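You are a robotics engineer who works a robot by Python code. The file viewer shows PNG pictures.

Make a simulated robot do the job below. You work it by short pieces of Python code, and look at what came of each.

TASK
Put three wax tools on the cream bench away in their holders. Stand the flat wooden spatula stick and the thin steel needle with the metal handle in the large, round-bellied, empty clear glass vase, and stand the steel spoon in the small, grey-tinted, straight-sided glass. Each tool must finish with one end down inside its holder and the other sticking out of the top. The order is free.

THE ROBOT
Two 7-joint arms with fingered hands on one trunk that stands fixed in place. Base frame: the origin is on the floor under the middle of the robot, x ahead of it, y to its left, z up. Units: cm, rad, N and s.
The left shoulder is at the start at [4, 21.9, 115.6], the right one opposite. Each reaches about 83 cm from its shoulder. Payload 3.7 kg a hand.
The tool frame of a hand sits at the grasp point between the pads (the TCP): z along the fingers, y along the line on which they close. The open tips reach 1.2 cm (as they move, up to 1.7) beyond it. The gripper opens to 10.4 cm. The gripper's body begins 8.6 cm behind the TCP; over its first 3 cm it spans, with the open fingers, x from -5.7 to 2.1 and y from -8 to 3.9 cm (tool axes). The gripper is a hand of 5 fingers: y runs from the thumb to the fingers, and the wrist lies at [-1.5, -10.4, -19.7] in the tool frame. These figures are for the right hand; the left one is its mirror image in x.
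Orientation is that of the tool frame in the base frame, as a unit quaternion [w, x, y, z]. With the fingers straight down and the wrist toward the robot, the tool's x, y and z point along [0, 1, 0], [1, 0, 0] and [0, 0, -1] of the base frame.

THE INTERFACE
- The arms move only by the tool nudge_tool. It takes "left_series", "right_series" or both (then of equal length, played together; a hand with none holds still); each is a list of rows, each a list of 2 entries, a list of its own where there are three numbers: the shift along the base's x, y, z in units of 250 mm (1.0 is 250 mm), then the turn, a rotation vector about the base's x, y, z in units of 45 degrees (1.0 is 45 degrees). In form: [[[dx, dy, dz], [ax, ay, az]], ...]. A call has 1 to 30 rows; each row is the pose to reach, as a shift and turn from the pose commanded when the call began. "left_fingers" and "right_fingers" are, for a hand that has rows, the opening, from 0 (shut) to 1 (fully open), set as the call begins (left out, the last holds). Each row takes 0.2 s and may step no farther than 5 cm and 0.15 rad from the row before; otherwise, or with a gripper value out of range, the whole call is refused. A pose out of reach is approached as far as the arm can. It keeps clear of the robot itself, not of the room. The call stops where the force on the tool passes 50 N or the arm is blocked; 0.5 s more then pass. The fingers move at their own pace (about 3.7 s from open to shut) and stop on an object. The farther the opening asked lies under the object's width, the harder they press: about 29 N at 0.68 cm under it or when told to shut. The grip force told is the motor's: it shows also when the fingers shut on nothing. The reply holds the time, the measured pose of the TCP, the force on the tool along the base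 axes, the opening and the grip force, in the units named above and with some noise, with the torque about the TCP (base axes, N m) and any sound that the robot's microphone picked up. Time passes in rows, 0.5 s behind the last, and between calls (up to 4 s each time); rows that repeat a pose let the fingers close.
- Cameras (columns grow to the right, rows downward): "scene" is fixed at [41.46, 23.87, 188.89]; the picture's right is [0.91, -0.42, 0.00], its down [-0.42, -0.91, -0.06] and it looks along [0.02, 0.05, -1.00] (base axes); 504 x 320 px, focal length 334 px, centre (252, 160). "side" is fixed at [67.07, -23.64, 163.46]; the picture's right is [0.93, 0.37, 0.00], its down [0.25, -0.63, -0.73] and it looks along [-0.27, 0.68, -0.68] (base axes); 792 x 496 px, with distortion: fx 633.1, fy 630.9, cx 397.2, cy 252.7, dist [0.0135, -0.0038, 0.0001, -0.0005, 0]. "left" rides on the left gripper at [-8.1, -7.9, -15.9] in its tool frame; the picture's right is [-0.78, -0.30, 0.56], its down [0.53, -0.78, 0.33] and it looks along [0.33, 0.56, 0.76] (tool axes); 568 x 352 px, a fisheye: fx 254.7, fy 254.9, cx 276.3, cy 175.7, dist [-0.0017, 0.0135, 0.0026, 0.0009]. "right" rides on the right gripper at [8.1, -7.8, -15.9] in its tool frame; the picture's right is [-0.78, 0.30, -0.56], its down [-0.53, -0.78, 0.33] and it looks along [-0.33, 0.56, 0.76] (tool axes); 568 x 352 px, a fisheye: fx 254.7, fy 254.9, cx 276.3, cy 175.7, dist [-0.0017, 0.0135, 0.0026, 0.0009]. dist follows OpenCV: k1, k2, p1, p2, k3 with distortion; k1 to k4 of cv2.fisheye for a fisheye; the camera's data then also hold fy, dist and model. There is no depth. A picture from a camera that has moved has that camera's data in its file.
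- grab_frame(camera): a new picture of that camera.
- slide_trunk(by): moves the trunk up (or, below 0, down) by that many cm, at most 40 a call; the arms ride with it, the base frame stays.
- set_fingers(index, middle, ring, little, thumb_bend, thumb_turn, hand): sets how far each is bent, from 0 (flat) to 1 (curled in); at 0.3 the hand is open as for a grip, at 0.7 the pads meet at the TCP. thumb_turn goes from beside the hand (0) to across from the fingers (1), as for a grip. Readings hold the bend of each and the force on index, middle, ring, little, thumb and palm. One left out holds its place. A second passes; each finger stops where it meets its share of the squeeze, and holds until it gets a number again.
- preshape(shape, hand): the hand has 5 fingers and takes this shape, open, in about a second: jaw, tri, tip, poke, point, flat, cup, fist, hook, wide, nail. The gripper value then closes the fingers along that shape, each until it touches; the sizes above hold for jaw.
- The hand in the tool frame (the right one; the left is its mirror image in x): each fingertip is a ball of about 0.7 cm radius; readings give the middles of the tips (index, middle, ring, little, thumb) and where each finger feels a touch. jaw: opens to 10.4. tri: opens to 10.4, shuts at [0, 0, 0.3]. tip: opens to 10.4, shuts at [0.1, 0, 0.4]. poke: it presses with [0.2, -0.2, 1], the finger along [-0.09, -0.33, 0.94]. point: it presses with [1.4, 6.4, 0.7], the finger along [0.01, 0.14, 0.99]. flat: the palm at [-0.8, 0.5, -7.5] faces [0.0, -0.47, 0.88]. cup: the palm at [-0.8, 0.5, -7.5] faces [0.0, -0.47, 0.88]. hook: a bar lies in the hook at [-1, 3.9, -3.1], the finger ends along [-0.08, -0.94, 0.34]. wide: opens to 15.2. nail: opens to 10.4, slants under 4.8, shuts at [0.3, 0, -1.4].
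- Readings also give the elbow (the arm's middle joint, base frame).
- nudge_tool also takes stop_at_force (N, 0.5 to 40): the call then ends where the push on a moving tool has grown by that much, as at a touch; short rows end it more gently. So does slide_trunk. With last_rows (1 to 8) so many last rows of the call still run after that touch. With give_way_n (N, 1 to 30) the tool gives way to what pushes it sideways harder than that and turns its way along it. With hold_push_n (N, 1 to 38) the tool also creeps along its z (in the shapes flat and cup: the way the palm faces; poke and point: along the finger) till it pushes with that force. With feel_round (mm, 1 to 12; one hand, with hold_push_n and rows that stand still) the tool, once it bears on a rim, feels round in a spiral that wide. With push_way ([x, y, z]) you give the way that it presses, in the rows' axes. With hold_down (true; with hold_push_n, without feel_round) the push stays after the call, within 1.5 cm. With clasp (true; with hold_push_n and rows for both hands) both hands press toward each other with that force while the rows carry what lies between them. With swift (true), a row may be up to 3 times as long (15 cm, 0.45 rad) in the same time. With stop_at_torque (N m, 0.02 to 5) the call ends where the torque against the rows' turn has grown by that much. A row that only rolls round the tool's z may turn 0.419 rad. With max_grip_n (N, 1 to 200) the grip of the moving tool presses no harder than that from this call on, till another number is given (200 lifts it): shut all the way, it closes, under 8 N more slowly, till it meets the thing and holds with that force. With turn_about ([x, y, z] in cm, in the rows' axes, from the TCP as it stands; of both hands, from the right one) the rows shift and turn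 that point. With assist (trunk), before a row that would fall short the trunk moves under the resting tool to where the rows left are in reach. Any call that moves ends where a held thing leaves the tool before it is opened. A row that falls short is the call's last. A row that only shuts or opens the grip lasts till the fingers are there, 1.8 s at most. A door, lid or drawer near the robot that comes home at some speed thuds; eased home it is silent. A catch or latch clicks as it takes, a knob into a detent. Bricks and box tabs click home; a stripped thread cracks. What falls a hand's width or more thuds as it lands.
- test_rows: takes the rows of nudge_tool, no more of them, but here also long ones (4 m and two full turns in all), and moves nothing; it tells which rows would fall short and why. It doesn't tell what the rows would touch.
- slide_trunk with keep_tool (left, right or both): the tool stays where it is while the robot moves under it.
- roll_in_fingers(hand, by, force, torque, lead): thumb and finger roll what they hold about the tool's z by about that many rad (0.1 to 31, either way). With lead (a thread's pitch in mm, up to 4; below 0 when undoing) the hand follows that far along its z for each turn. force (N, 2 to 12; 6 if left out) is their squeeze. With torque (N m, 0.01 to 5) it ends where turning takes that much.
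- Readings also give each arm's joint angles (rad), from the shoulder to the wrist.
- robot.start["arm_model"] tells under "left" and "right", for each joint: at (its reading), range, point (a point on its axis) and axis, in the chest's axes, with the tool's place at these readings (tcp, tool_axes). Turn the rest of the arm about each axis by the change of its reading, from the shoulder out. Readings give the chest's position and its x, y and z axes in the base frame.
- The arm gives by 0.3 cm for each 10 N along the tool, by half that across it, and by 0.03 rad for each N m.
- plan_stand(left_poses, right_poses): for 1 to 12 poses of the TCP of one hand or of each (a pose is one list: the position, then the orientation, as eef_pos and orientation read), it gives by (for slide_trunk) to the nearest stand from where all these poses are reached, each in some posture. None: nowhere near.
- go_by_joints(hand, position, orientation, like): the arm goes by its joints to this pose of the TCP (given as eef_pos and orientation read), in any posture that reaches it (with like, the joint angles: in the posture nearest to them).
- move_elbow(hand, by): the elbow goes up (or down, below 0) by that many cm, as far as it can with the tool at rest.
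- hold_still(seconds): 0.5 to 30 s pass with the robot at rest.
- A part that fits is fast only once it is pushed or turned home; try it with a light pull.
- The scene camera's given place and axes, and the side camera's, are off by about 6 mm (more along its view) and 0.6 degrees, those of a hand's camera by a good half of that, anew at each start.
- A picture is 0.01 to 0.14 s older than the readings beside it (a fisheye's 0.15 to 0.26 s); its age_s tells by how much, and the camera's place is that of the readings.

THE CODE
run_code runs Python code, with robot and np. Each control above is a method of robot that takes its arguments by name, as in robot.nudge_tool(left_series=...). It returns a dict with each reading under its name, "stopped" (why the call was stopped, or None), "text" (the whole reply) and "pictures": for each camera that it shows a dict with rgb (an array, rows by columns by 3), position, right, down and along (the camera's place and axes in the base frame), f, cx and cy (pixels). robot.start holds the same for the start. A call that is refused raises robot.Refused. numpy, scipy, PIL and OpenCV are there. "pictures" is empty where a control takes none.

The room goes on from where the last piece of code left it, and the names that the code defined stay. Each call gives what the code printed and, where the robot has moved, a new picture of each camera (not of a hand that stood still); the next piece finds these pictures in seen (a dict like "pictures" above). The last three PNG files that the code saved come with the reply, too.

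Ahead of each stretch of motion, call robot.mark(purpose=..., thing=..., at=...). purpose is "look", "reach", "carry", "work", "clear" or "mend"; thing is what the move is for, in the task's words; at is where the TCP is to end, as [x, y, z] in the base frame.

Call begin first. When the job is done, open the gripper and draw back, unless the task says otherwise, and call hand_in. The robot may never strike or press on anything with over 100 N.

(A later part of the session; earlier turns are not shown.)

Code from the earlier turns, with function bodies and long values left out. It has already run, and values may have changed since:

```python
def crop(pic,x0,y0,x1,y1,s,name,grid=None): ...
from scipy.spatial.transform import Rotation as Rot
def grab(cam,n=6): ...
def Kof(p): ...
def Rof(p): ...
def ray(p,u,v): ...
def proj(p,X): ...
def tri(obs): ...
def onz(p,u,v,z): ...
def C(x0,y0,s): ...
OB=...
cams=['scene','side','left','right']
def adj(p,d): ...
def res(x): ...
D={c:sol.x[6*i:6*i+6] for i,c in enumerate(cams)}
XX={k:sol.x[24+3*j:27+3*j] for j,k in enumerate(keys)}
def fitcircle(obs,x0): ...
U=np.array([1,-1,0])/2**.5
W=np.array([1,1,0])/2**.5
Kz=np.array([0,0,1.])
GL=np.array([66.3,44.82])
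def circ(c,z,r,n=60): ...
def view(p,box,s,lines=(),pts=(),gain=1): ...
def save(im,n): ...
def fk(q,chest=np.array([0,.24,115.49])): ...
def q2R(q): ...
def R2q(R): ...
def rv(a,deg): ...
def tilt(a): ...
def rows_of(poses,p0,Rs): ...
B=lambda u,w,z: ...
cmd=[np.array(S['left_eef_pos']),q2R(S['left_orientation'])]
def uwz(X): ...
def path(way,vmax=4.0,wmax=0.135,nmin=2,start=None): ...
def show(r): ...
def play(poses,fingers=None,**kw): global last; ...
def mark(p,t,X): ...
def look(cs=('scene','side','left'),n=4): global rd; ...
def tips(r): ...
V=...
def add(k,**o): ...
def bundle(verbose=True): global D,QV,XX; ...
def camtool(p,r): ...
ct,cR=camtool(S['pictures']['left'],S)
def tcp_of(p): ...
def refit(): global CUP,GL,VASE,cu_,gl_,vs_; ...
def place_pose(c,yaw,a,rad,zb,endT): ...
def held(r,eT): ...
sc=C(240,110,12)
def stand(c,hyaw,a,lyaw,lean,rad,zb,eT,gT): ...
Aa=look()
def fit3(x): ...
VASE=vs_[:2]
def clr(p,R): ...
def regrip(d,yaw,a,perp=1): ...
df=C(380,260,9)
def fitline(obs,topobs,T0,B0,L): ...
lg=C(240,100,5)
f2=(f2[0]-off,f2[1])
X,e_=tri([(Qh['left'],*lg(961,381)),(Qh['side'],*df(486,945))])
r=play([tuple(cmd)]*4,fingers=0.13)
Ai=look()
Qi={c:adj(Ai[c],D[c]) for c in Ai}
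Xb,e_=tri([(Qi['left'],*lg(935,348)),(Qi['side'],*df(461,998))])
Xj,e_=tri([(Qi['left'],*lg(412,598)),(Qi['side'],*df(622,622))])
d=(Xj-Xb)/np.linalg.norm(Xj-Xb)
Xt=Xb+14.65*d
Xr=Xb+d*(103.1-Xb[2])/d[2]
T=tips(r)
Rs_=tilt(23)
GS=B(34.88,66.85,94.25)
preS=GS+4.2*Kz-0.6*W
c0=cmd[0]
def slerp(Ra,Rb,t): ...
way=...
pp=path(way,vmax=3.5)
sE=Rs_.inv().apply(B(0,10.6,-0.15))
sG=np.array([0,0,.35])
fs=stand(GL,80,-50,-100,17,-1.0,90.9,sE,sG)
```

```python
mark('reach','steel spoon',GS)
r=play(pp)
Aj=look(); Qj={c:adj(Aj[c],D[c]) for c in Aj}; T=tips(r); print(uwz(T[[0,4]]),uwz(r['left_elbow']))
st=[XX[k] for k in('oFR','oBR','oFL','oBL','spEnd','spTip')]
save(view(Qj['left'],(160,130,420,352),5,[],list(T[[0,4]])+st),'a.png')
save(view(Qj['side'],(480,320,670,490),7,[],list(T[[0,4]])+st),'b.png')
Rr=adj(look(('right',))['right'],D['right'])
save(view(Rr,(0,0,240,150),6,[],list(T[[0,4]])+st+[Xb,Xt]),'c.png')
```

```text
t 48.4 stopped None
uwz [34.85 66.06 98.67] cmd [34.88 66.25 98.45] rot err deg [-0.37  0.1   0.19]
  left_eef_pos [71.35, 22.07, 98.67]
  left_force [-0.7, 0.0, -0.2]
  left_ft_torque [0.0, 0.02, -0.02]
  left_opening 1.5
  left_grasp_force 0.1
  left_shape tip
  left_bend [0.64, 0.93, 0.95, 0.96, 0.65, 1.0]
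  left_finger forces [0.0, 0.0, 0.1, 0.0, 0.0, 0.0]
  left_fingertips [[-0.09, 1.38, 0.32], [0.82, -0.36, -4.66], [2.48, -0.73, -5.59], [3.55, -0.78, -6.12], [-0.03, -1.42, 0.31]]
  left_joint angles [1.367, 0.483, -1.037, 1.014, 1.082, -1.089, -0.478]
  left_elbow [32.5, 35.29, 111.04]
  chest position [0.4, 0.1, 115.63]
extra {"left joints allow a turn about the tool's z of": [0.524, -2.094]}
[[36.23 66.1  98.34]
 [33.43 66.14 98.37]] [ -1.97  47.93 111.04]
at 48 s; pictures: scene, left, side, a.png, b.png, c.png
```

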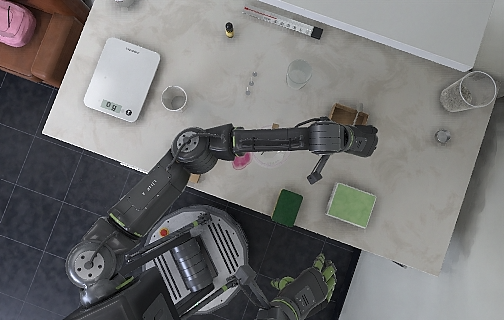

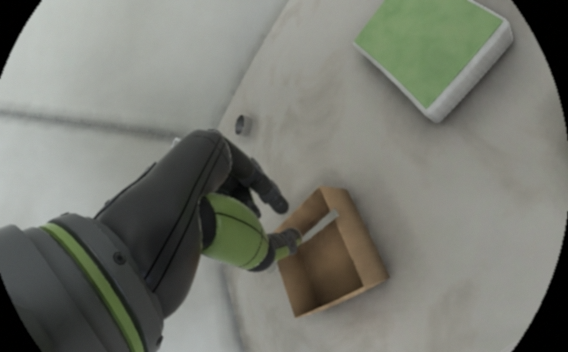

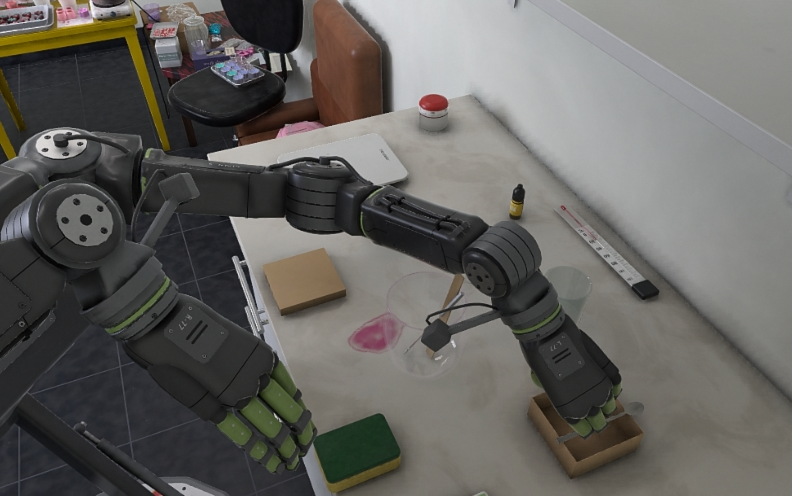

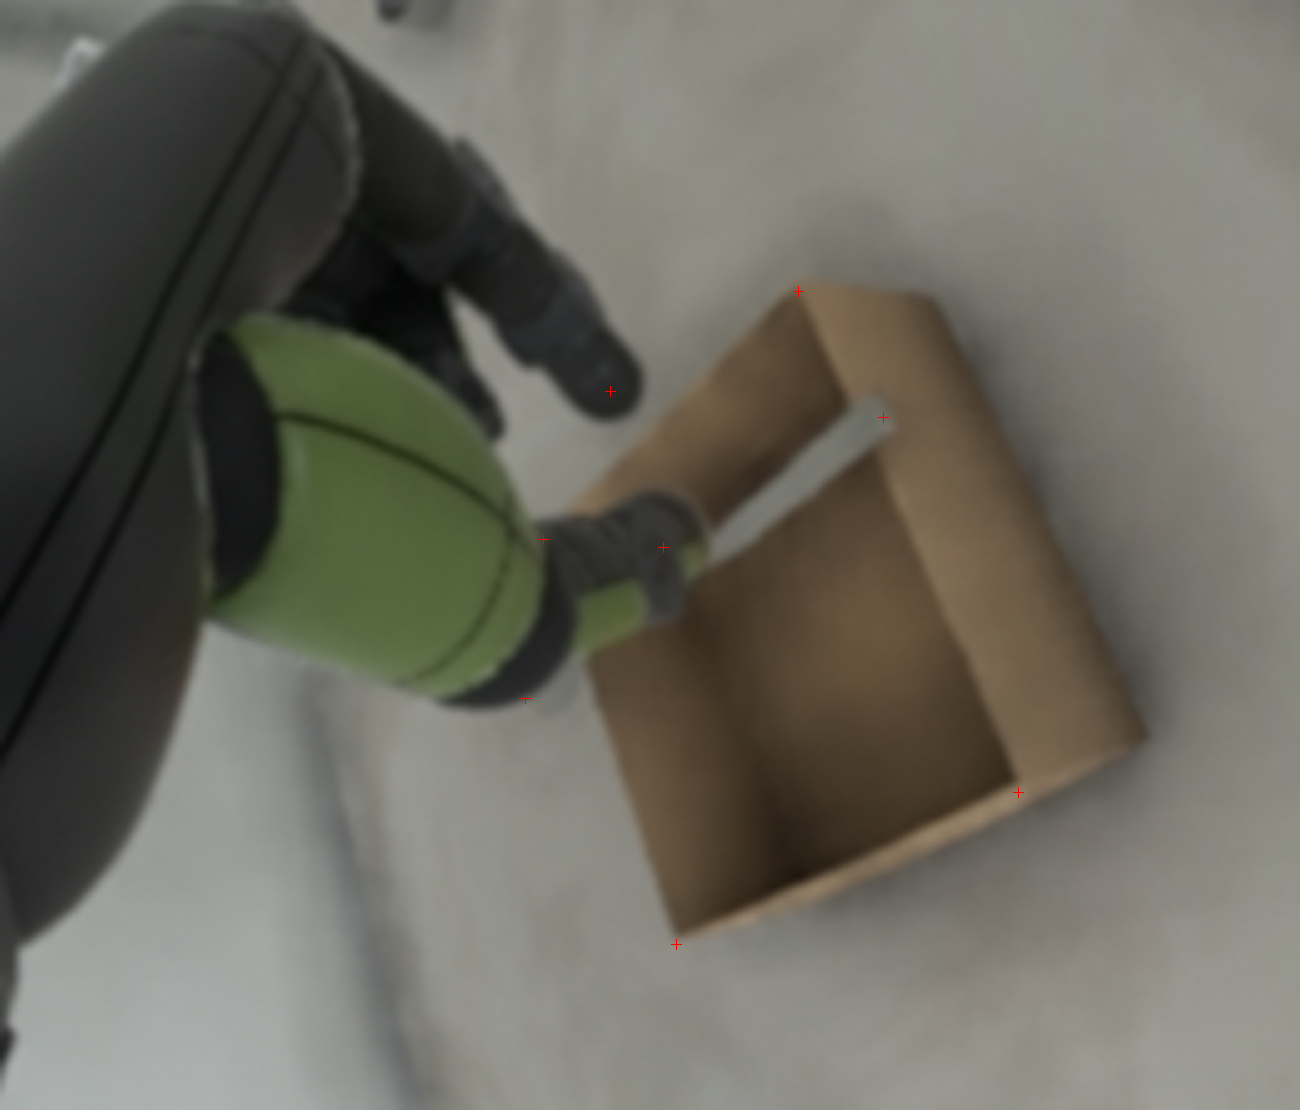

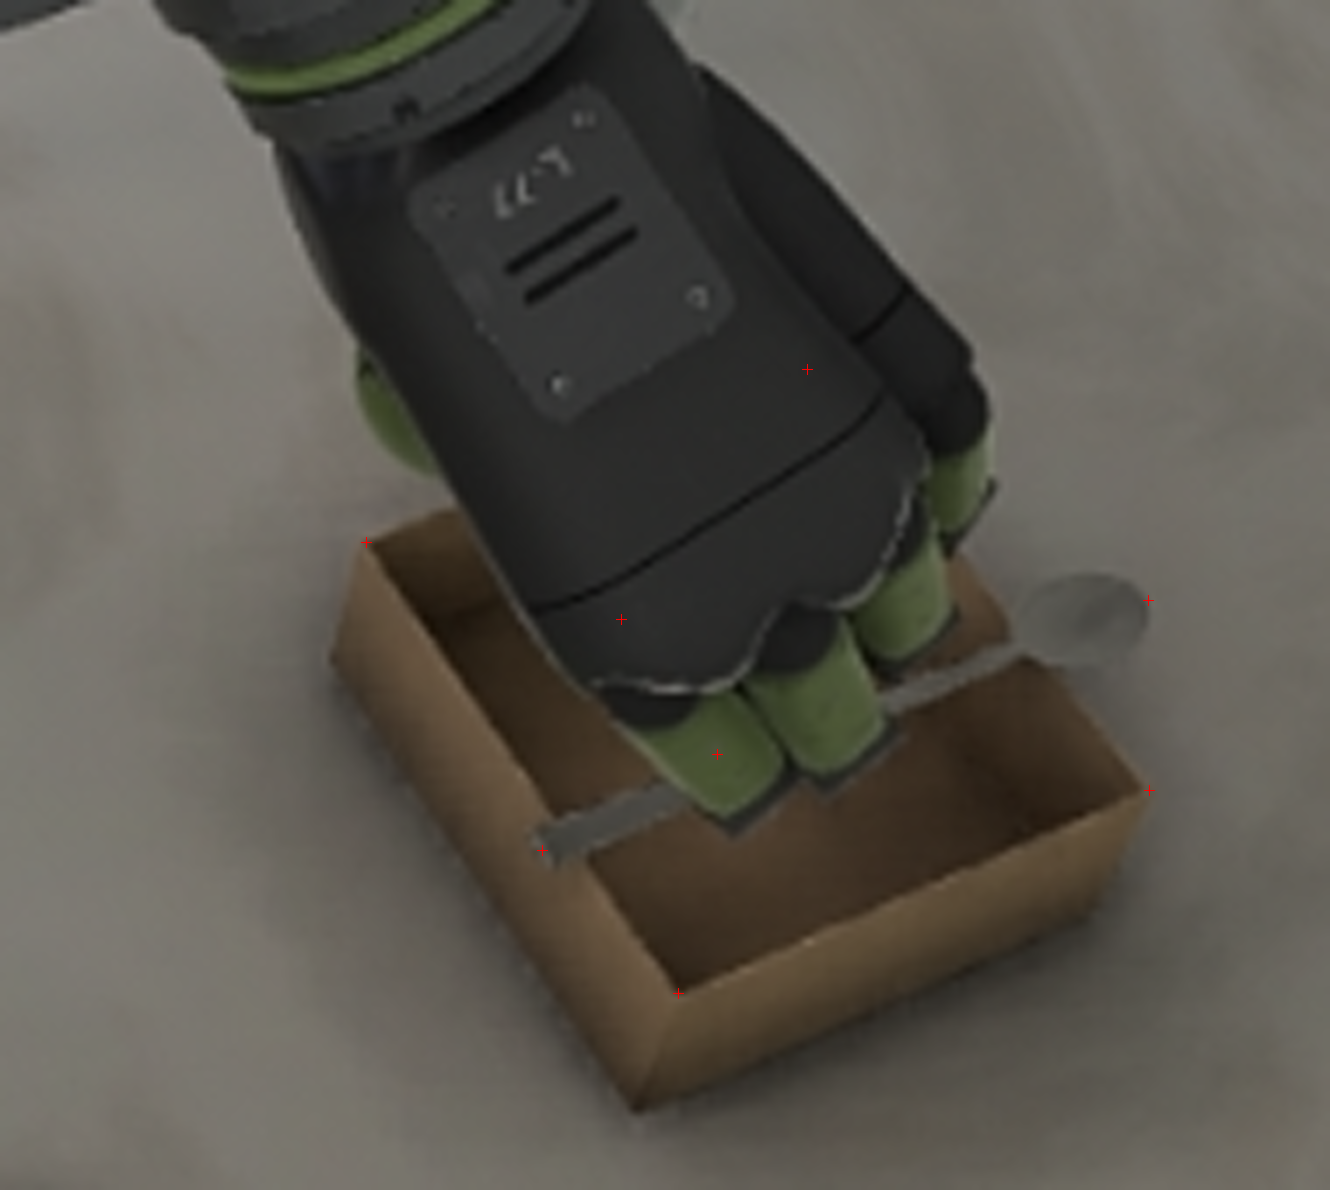

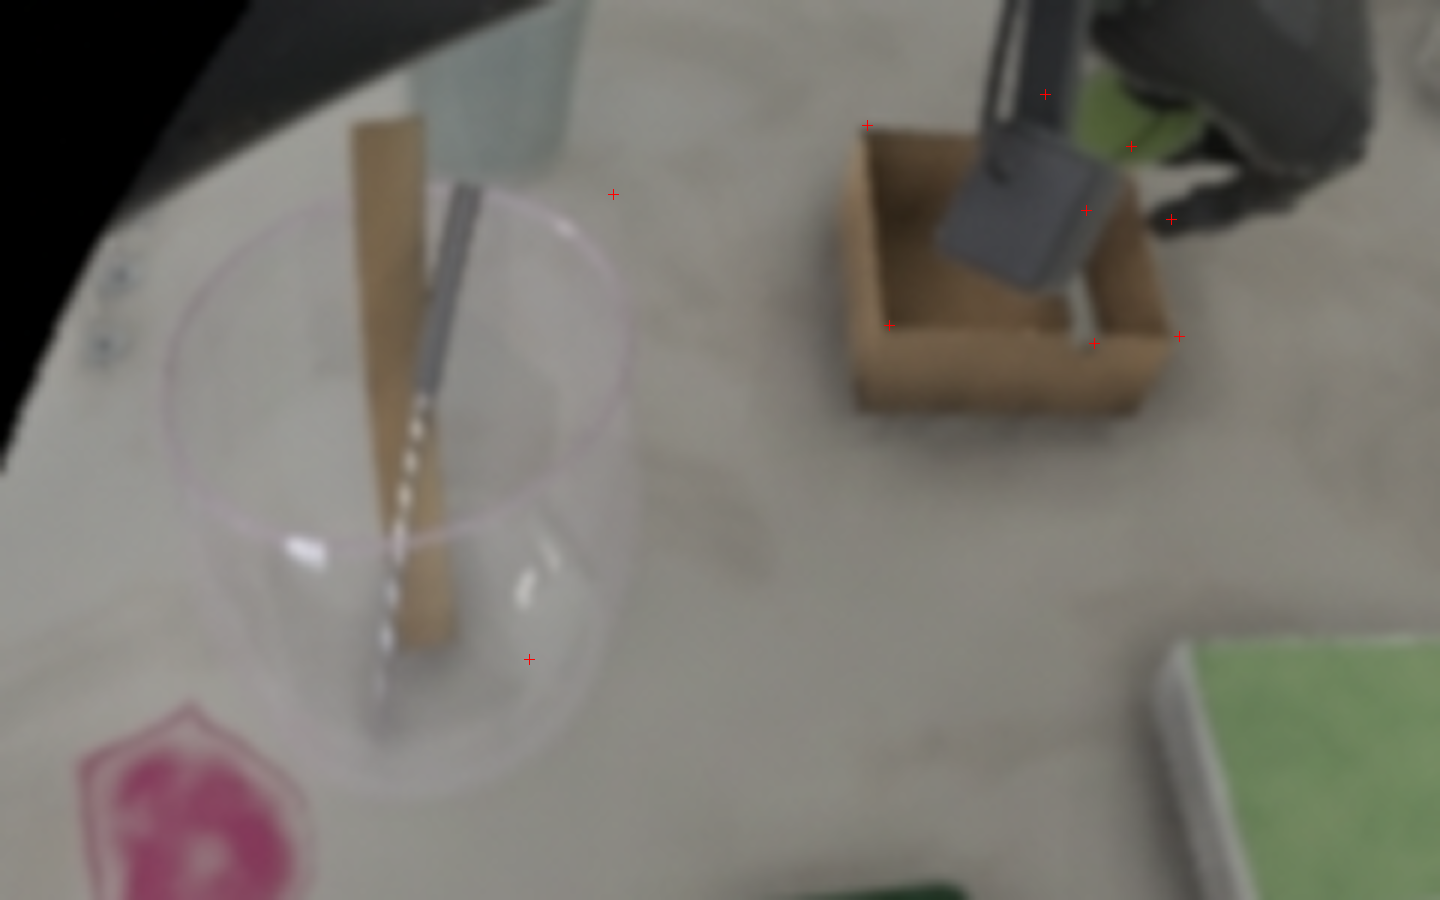

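```python
Ak=look(('side','right','scene')); Qk={c:adj(Ak[c],D[c]) for c in Ak}
print(rd[0]['text'][:40])
save(np.hstack([view(Qj['side'],(380,260,480,380),8),view(Qk['side'],(380,260,480,380),8)]),'a.png')
save(np.hstack([view(Rr,(20,10,120,140),8),view(Qk['right'],(20,10,120,140),8)]),'b.png')
save(view(Qk['scene'],(240,110,305,175),12),'c.png')
```

```text
taken
at 48 s; pictures: a.png, b.png, c.png
```

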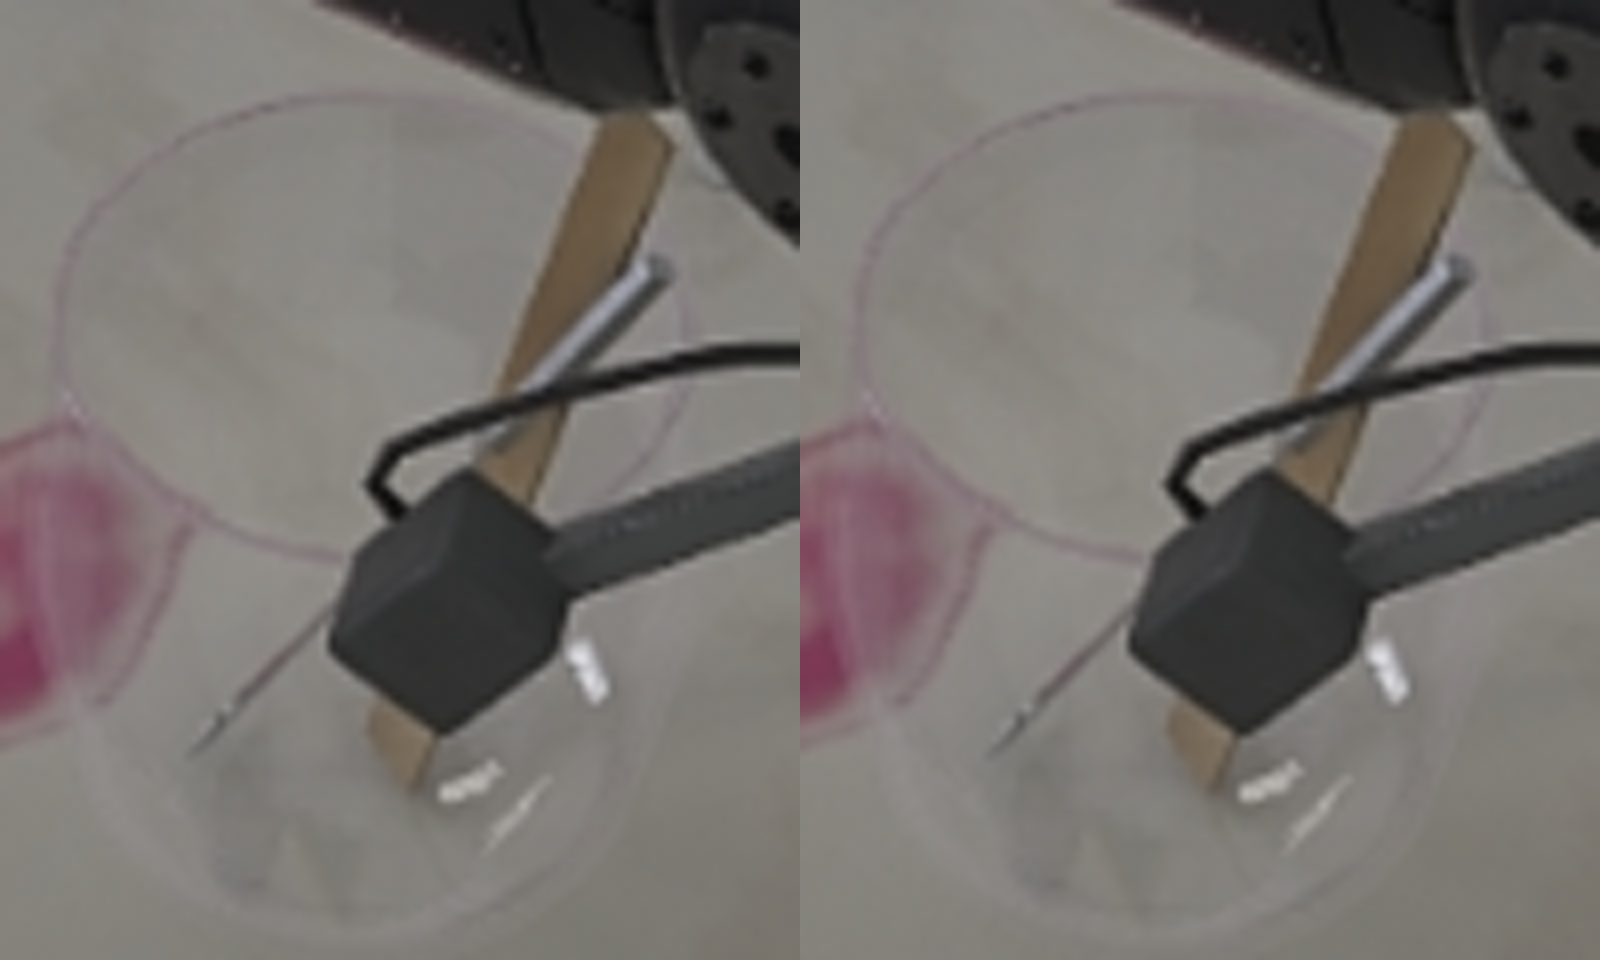

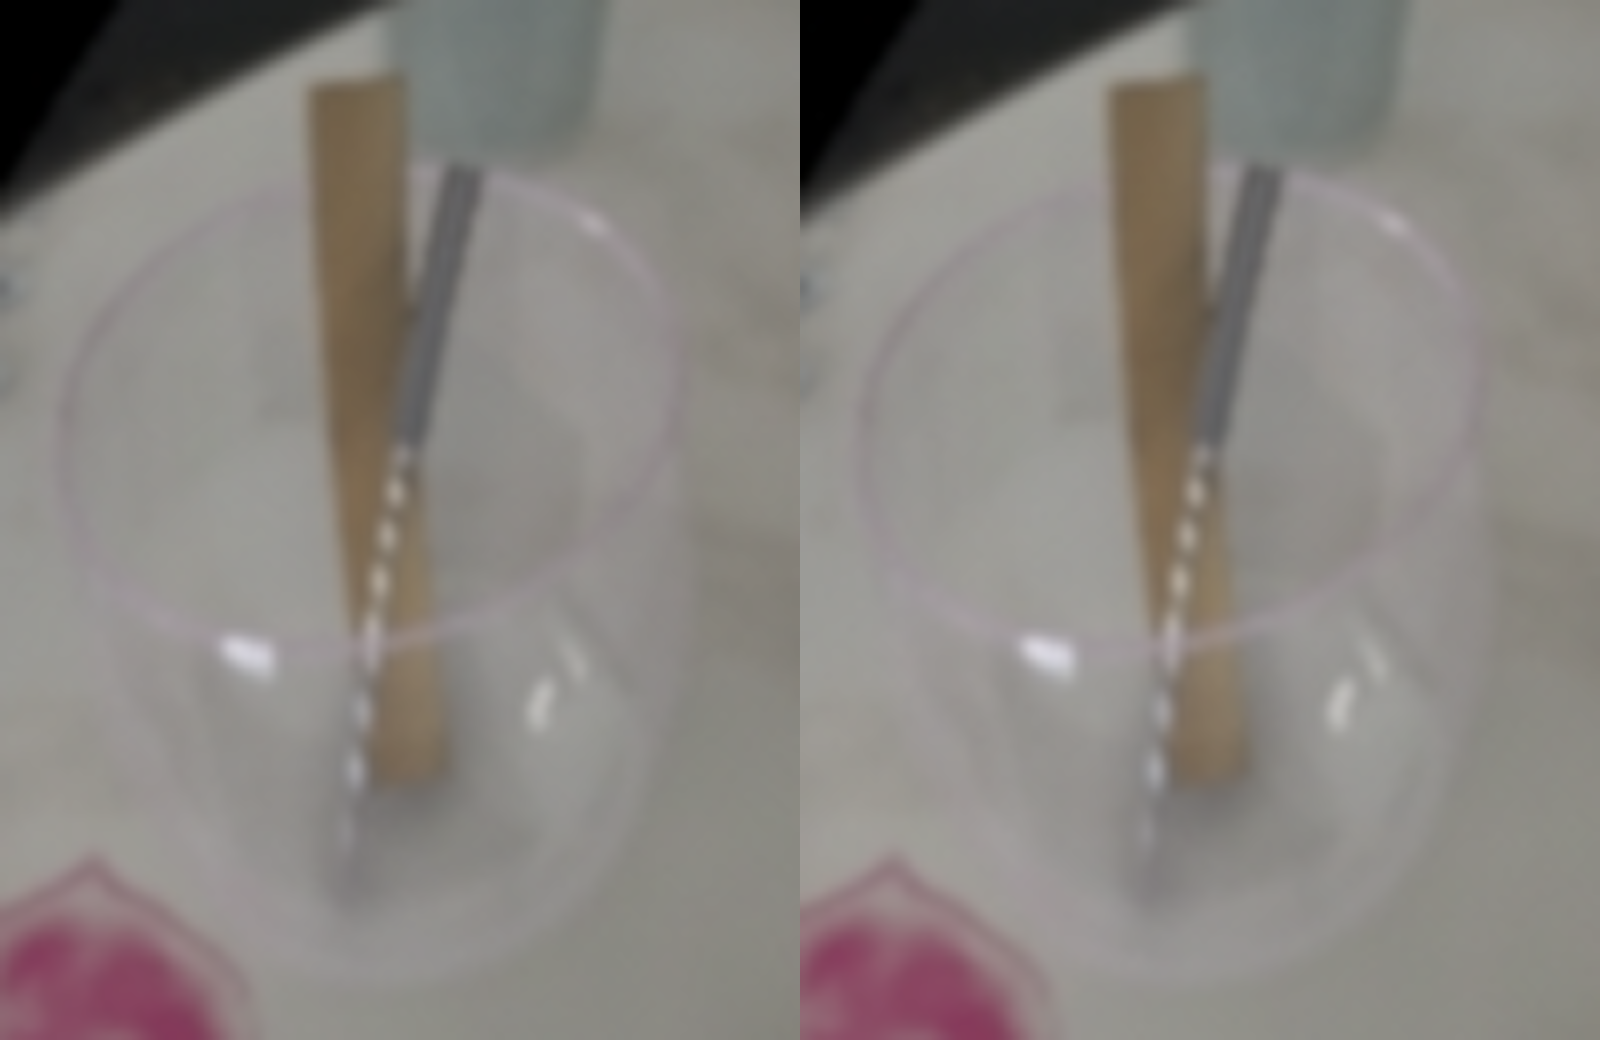

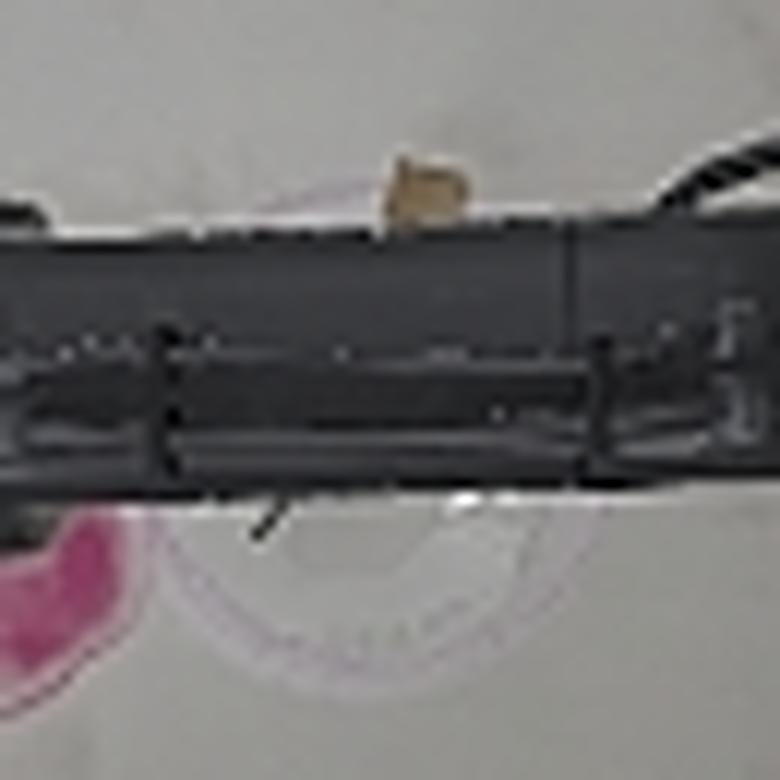

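```python
d8=C(380,260,8); r8=C(20,10,8)
NT,e1=tri([(Qk['side'],*d8(657,269)),(QV['right'],*r8(466,166))]); NB,e2=tri([(Qk['side'],*d8(192,755)),(Qk['scene'],*sc(255,541))])
print(uwz(NT),e1,uwz(NB),e2,np.linalg.norm(NT-NB))
def az(X): v=uwz(np.r_[X[:2]-VASE,0]); return round(float(np.degrees(np.arctan2(-v[0],v[1]))),1),round(float(np.hypot(v[0],v[1])),2)
print(az(NT),az(NB))
V['lj']=('left',Aj['left']); lj=C(160,130,5)
add('oFR',lj=lj(802,284)); add('oFL',lj=lj(1018,783)); add('oBL',lj=lj(677,937)); add('spEnd',lj=lj(890,413))
V['la']=('left',Aa['left']); la4=C(240,40,4)
add('oFR',la=la4(702,464)); add('oFL',la=la4(847,515)); add('oBL',la=la4(865,734)); add('oBR',la=la4(733,651))
Dold=dict(D); bundle(False)
for c in cams: print(c,D[c][:3],np.degrees(D[c][3:]))
for k in ('oFR','oFL','oBL','oBR','spEnd','spTip','st1','w1'): print(k,uwz(XX[k]),{v:np.round(proj(QV[v],XX[k])[0]-a,1).tolist() for v,a in OB[k].items()})
print(uwz(onz(QV['lj'],*lj(800,478),94.12)),uwz(tcp_of(Aj['left'])[0]),uwz(QV['lj']['position']-adj(Aj['left'],D['left'])['position']))
```

```text
[ 15.96  60.66 103.64] [0.05, 0.05] [12.96 53.92 90.77] [0.06, 0.06] 14.829329988700053
(-16.3, 4.62) (143.5, 2.87)
scene [0.22 0.05 0.44] [ 0.09 -0.22 -0.56]
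side [-0.09  0.12 -0.07] [ 0.09 -0.24 -0.35]
left [-0.36  0.11 -0.37] [-0.08  0.19  0.12]
right [-0.04  0.21  0.16] [ 0.   -0.03  0.41]
oFR [37.98 65.02 94.02] {'scene': [0.0, -0.3], 'side': [0.0, -0.1], 'left': [0.4, 0.0], 'right': [0.2, 0.3], 'lj': [-0.2, 0.1], 'la': [0.0, -0.2]}
oFL [28.23 65.07 94.05] {'scene': [0.3, -0.3], 'side': [-0.0, 0.1], 'left': [-0.3, -0.3], 'right': [0.1, 0.0], 'lj': [0.3, 0.1], 'la': [-0.1, 0.1]}
oBL [28.2  74.88 93.99] {'scene': [-0.3, 0.3], 'side': [0.0, 0.2], 'left': [-0.4, -0.0], 'right': [-0.5, -0.2], 'l4': [-0.5, -0.8], 'lj': [0.1, 0.0], 'la': [0.2, 0.1]}
oBR [38.04 74.86 94.02] {'scene': [-0.1, 0.3], 'side': [0.1, -0.0], 'left': [0.2, -0.3], 'right': [-0.0, 0.0], 'la': [0.2, 0.2]}
spEnd [34.82 64.43 94.07] {'scene': [-0.4, -0.8], 'side': [-0.2, 0.2], 'left': [0.2, 0.2], 'right': [-0.2, -0.2], 'lj': [-0.2, -0.2]}
spTip [34.96 77.34 94.12] {'scene': [0.2, 0.0], 'side': [-0.1, 0.1], 'left': [-0.1, -0.2], 'right': [-0.3, -0.0]}
st1 [ 4.05 55.32 90.11] {'scene': [0.2, 0.3], 'side': [0.5, -0.4], 'left': [0.1, -0.6], 'right': [0.0, -0.0], 'l1': [0.2, 0.5], 'l2': [0.3, -0.1]}
w1 [ 3.1  70.09 90.11] {'scene': [0.3, 0.0], 'side': [-0.0, -0.0], 'left': [0.3, 0.4], 'right': [0.1, -0.0], 'l4': [-0.2, 0.1]}
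[34.92 66.81 94.12] [35.01 66.01 98.74] [-0.01  0.    0.01]
at 48 s; pictures: none, as the robot has not moved
```

```python
GS=B(34.85,67.05,94.1)
mark('reach','steel spoon',GS)
r=play(path([(GS,Rs_)],vmax=1.5),fingers=0.19)
Al=look(('side','left','right')); Ql={c:adj(Al[c],D[c]) for c in Al}; T=tips(r); print(uwz(T[[0,4]]),uwz(tcp_of(Al['left'])[0]),uwz(r['left_elbow']))
st=[XX[k] for k in('oFR','oBR','oFL','oBL','spEnd','spTip')]
save(view(Ql['left'],(220,150,400,320),6,[],list(T[[0,4]])+st+[B(34.87,66.9,94.07)]),'a.png')
save(view(Ql['right'],(0,0,240,150),6,[],list(T[[0,4]])),'c.png')
```

```text
t 49.8 stopped None
uwz [34.81 66.89 94.14] cmd [34.85 67.05 94.1 ] rot err deg [-0.31  0.01  0.08]
  left_eef_pos [71.91, 22.68, 94.14]
  left_force [-1.1, -0.1, -0.5]
  left_ft_torque [-0.03, 0.0, 0.01]
  left_opening 2.06
  left_grasp_force 0.1
  left_shape tip
  left_bend [0.62, 0.93, 0.95, 0.96, 0.63, 1.0]
  left_finger forces [0.1, 0.0, 0.0, 0.0, 0.1, 0.1]
  left_fingertips [[0.04, 1.68, 0.44], [0.82, -0.36, -4.66], [2.48, -0.73, -5.59], [3.55, -0.78, -6.12], [0.05, -1.79, 0.31]]
  left_joint angles [1.295, 0.469, -1.035, 0.96, 1.07, -1.002, -0.524]
  left_elbow [32.07, 34.84, 108.79]
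  chest position [0.4, 0.1, 115.63]
extra {"left joints allow a turn about the tool's z of": [0.524, -2.094]}
[[36.49 67.09 93.76]
 [33.02 67.05 93.87]] [34.87 66.87 94.34] [ -1.96  47.31 108.79]
at 50 s; pictures: scene, left, side, a.png, c.png
```

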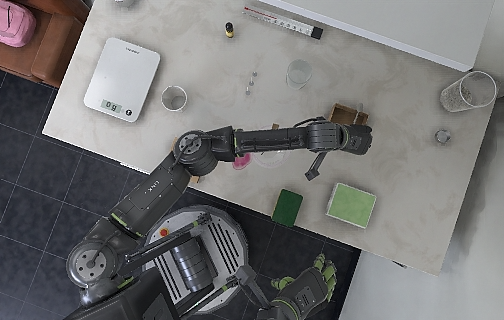

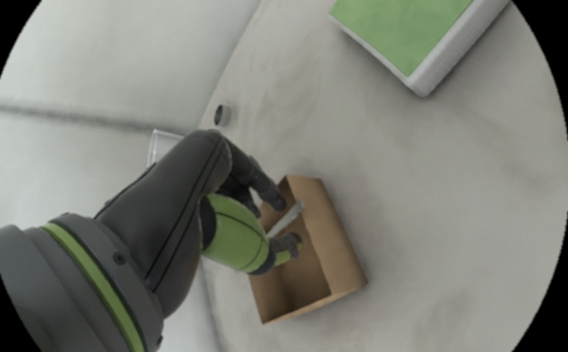

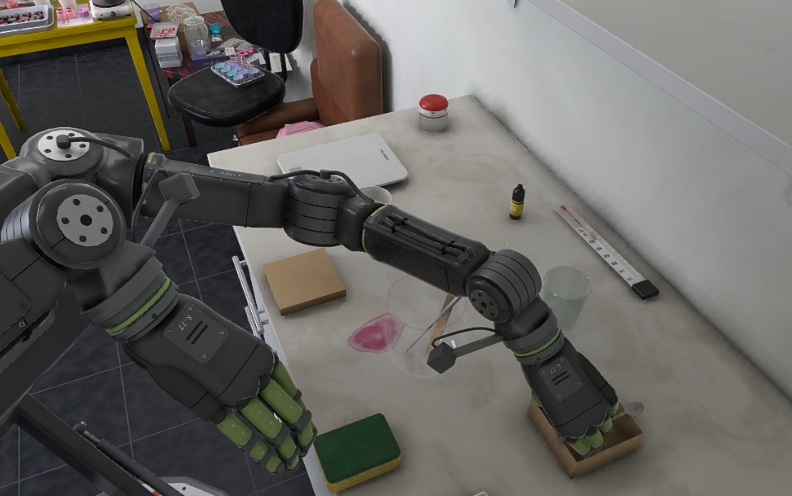

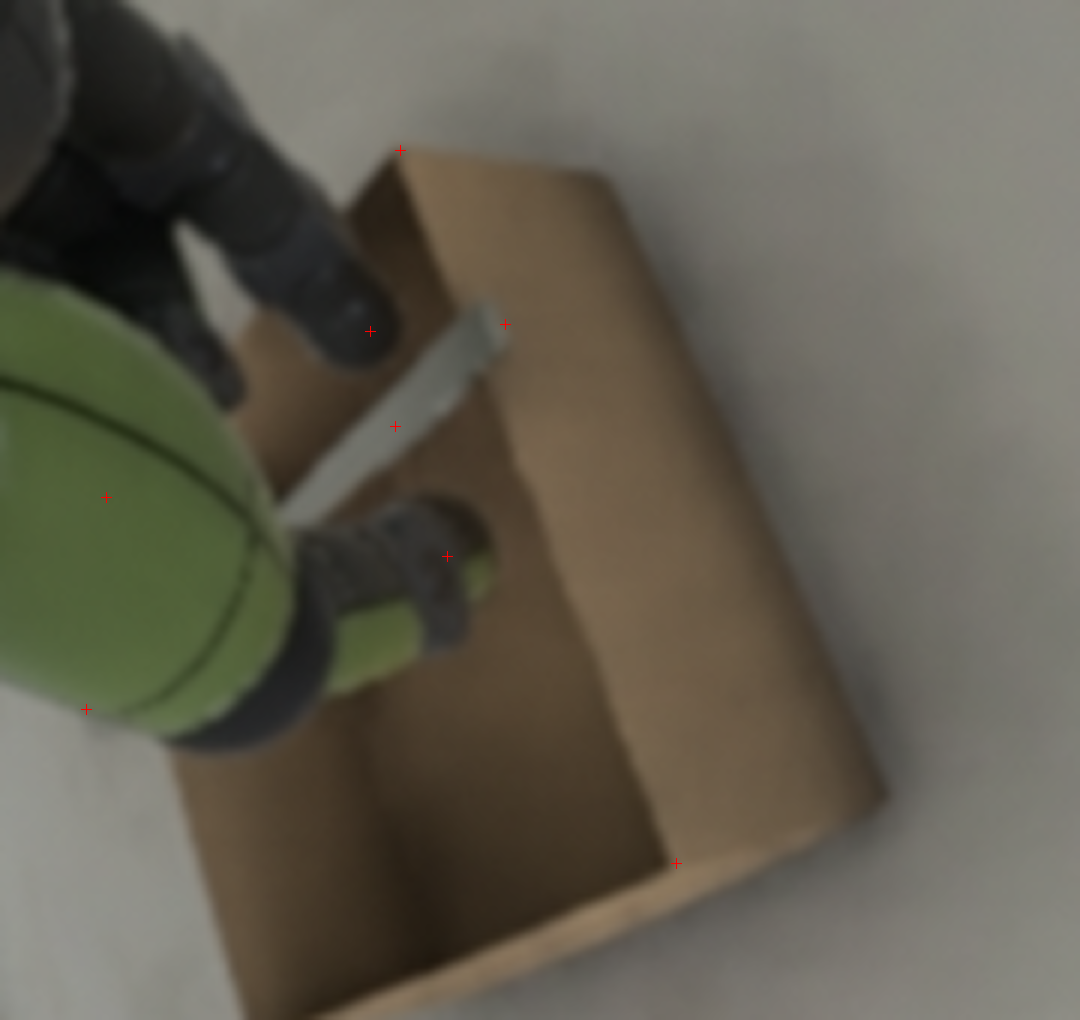

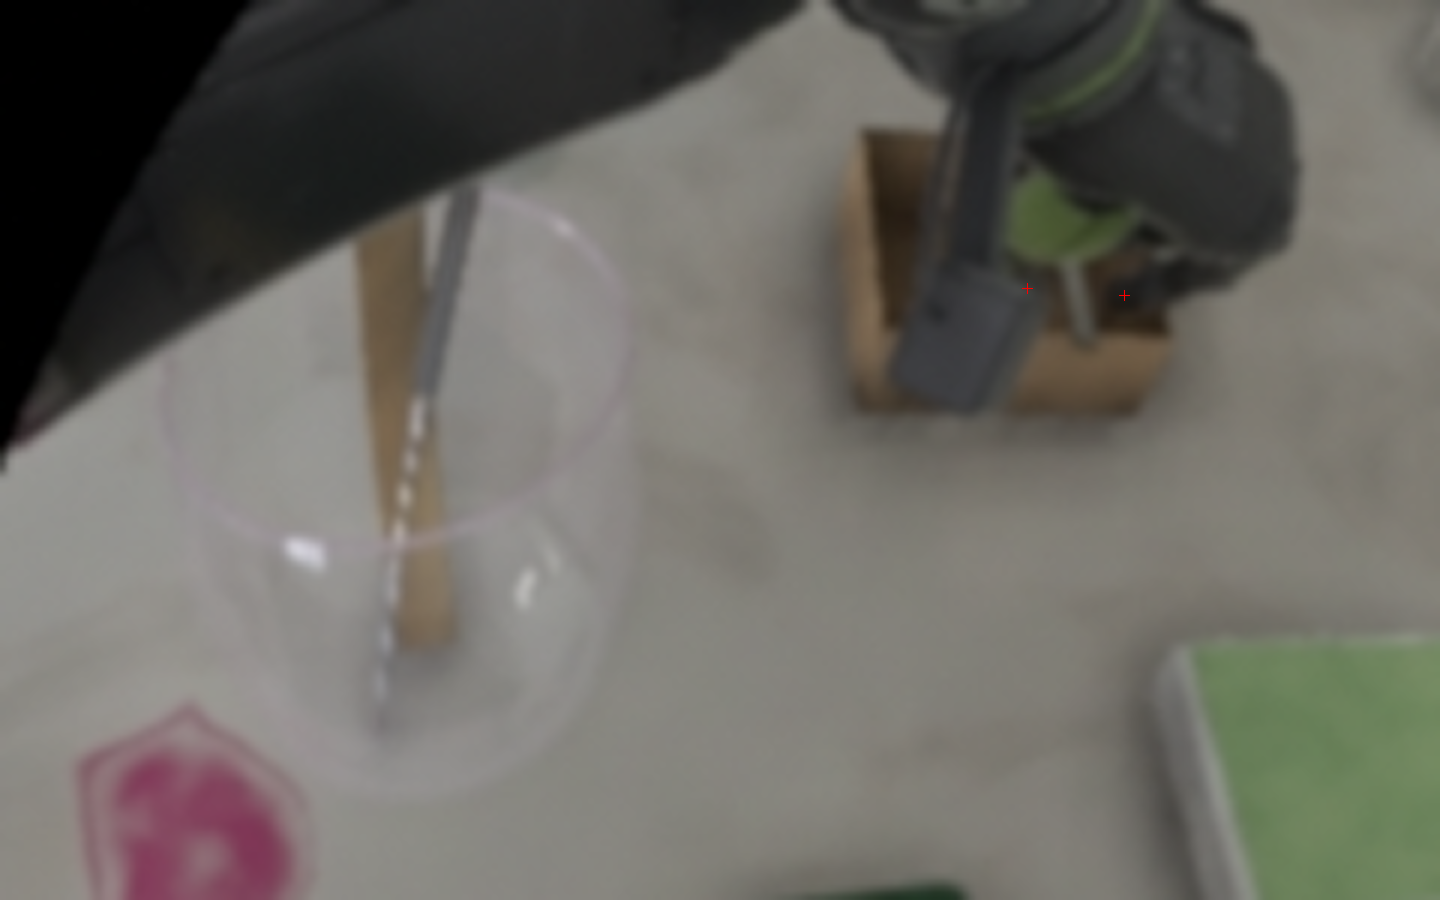

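```python
GS=GS+0.08*Kz+0.06*U
r=play([(GS,Rs_)]*7,fingers=0.0,max_grip_n=7)
Am=look(('side','left')); Qm={c:adj(Am[c],D[c]) for c in Am}; T=tips(r); print(uwz(T[[0,4]]))
save(view(Qm['left'],(220,150,400,320),6,[],st),'a.png')
save(view(Qm['side'],(520,360,670,490),7,[],st),'b.png')
refit()
```

```text
t 52.3 stopped None
uwz [34.96 66.91 94.2 ] cmd [34.91 67.05 94.18] rot err deg [-0.31  0.01  0.08]
  left_eef_pos [72.03, 22.59, 94.2]
  left_force [-0.3, 0.4, 0.0]
  left_mean force [0.35, -0.03, -0.1]
  left_ft_torque [-0.01, 0.02, -0.02]
  left_opening 0.0
  left_grasp_force 7.1
  left_shape tip
  left_bend [0.7, 1.0, 1.0, 1.0, 0.71, 1.0]
  left_finger forces [0.0, 0.0, 0.0, 0.0, 0.0, 0.0]
  left_fingertips [[-0.37, 0.28, 0.45], [0.84, -0.18, -5.96], [2.5, -0.45, -6.5], [3.65, -0.58, -7.01], [0.07, -0.66, 0.23]]
  left_joint angles [1.299, 0.468, -1.035, 0.953, 1.072, -1.002, -0.527]
  left_elbow [32.31, 34.78, 108.77]
  chest position [0.41, 0.09, 115.63]
extra {'left_mean force': [0.35, -0.03, -0.1], 'right_mean force': [-0.02, 0.07, 0.1], "left joints allow a turn about the tool's z of": [0.524, -2.094]}
[[35.24 66.74 93.64]
 [34.3  67.06 94.01]]
[ 50.1   29.36 102.99   5.15] [ 14.66  56.18 102.99]
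[66.52 44.92 97.46  3.38] [15.27 78.8  97.46]
[31.87 53.12 97.03  3.48] [-15.03  60.1   97.03]
at 52 s; pictures: scene, left, side, a.png, b.png
```

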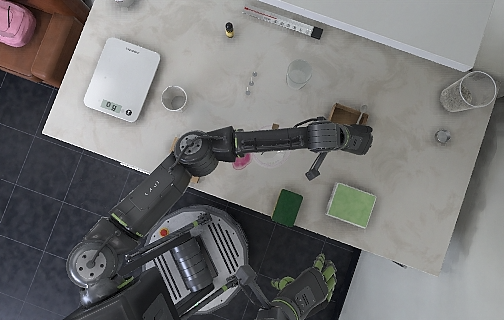

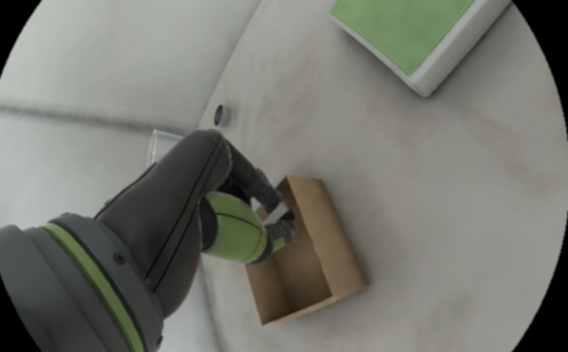

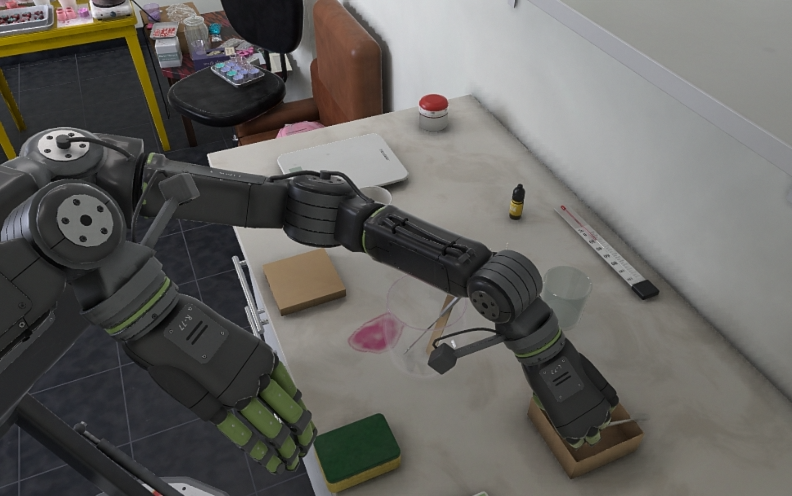

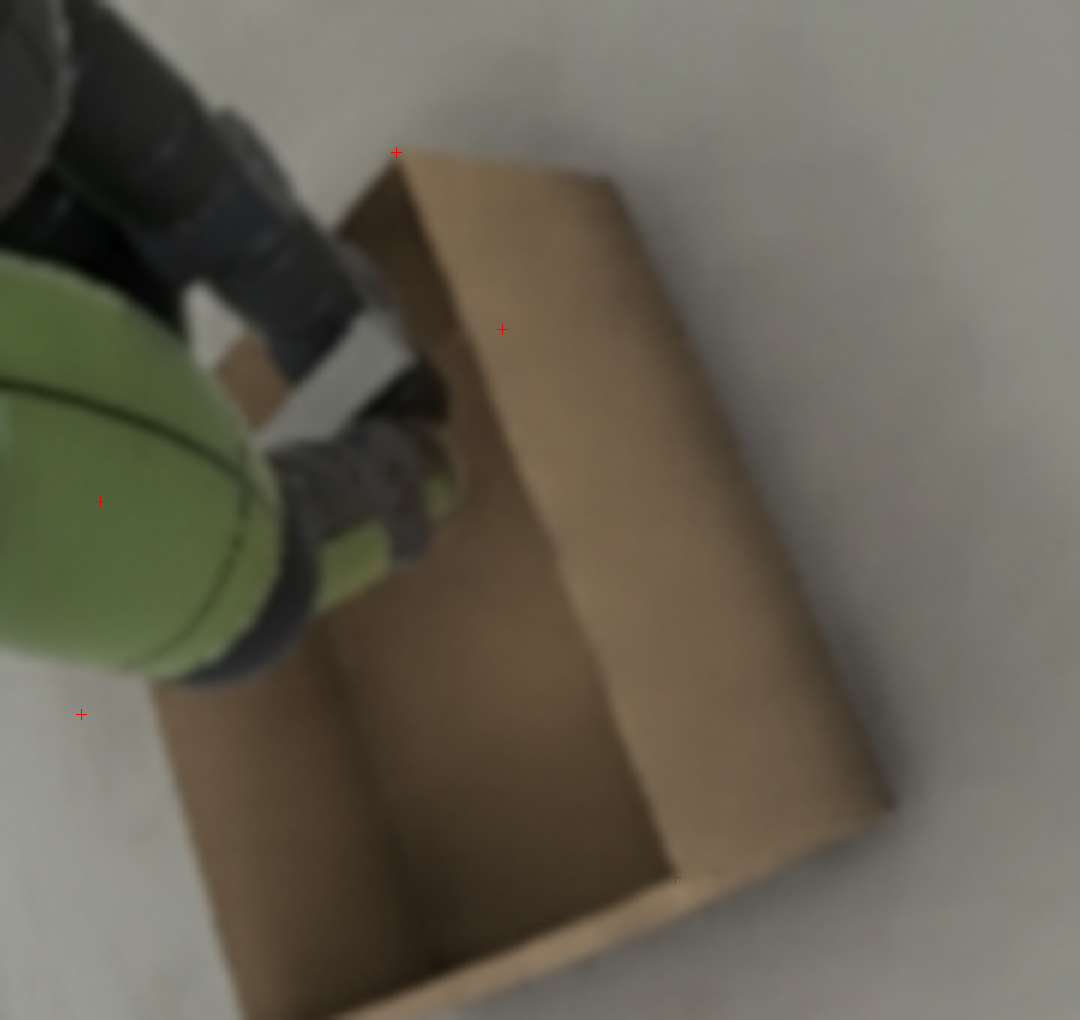

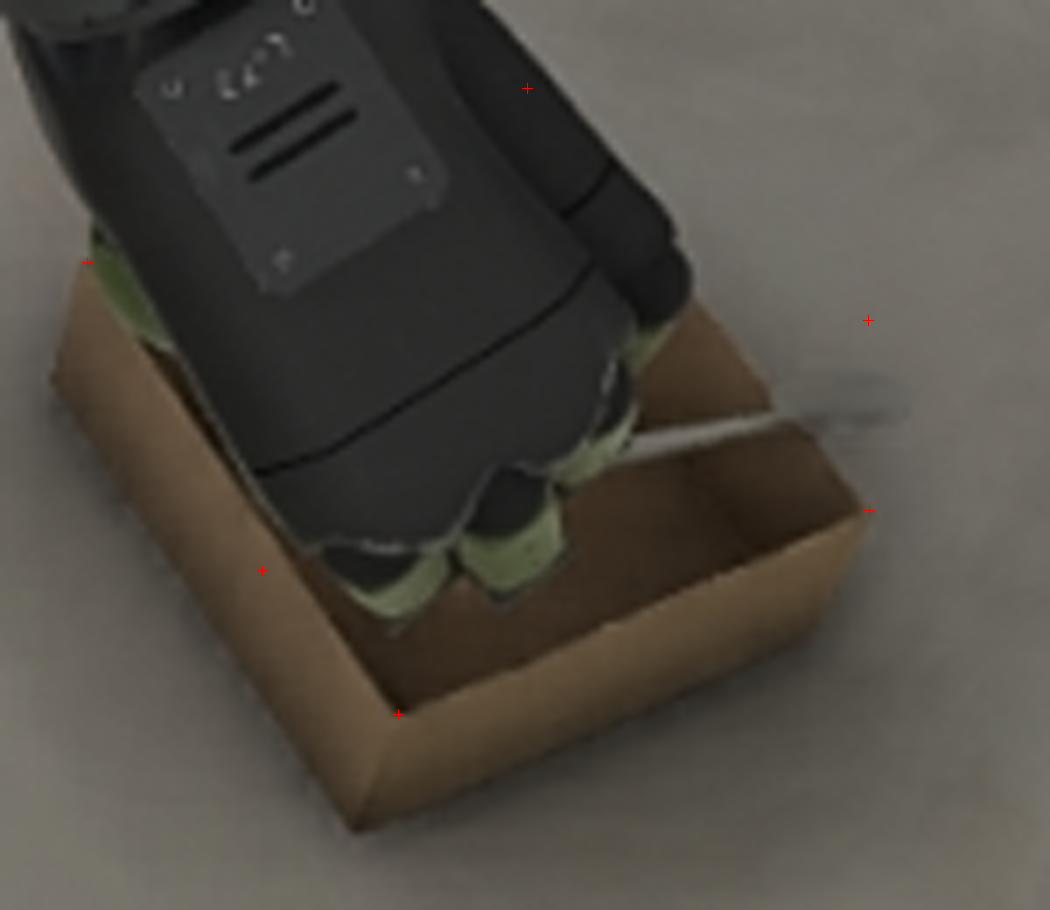

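```python
An=look(('scene','side','right','left'),8); Qn={c:adj(An[c],D[c]) for c in An}
Qn['right']=dict(QV['right'],rgb=An['right']['rgb'])
save(np.hstack([view(Qn['scene'],(340,90,380,130),20,[],st),view(QV['scene'],(340,90,380,130),20,[],st)]),'a.png')
save(np.hstack([view(Qn['side'],(600,395,660,445),14,[],st,gain=3),view(QV['side'],(600,395,660,445),14,[],st,gain=3)]),'b.png')
save(np.hstack([view(Qn['right'],(150,20,210,75),14,[],st,gain=1.6),view(Qn['left'],(255,185,315,240),14,[],st+list(T[[0,4]]),gain=1.6)]),'c.png')
```

```text
at 52 s; pictures: a.png, b.png, c.png
```

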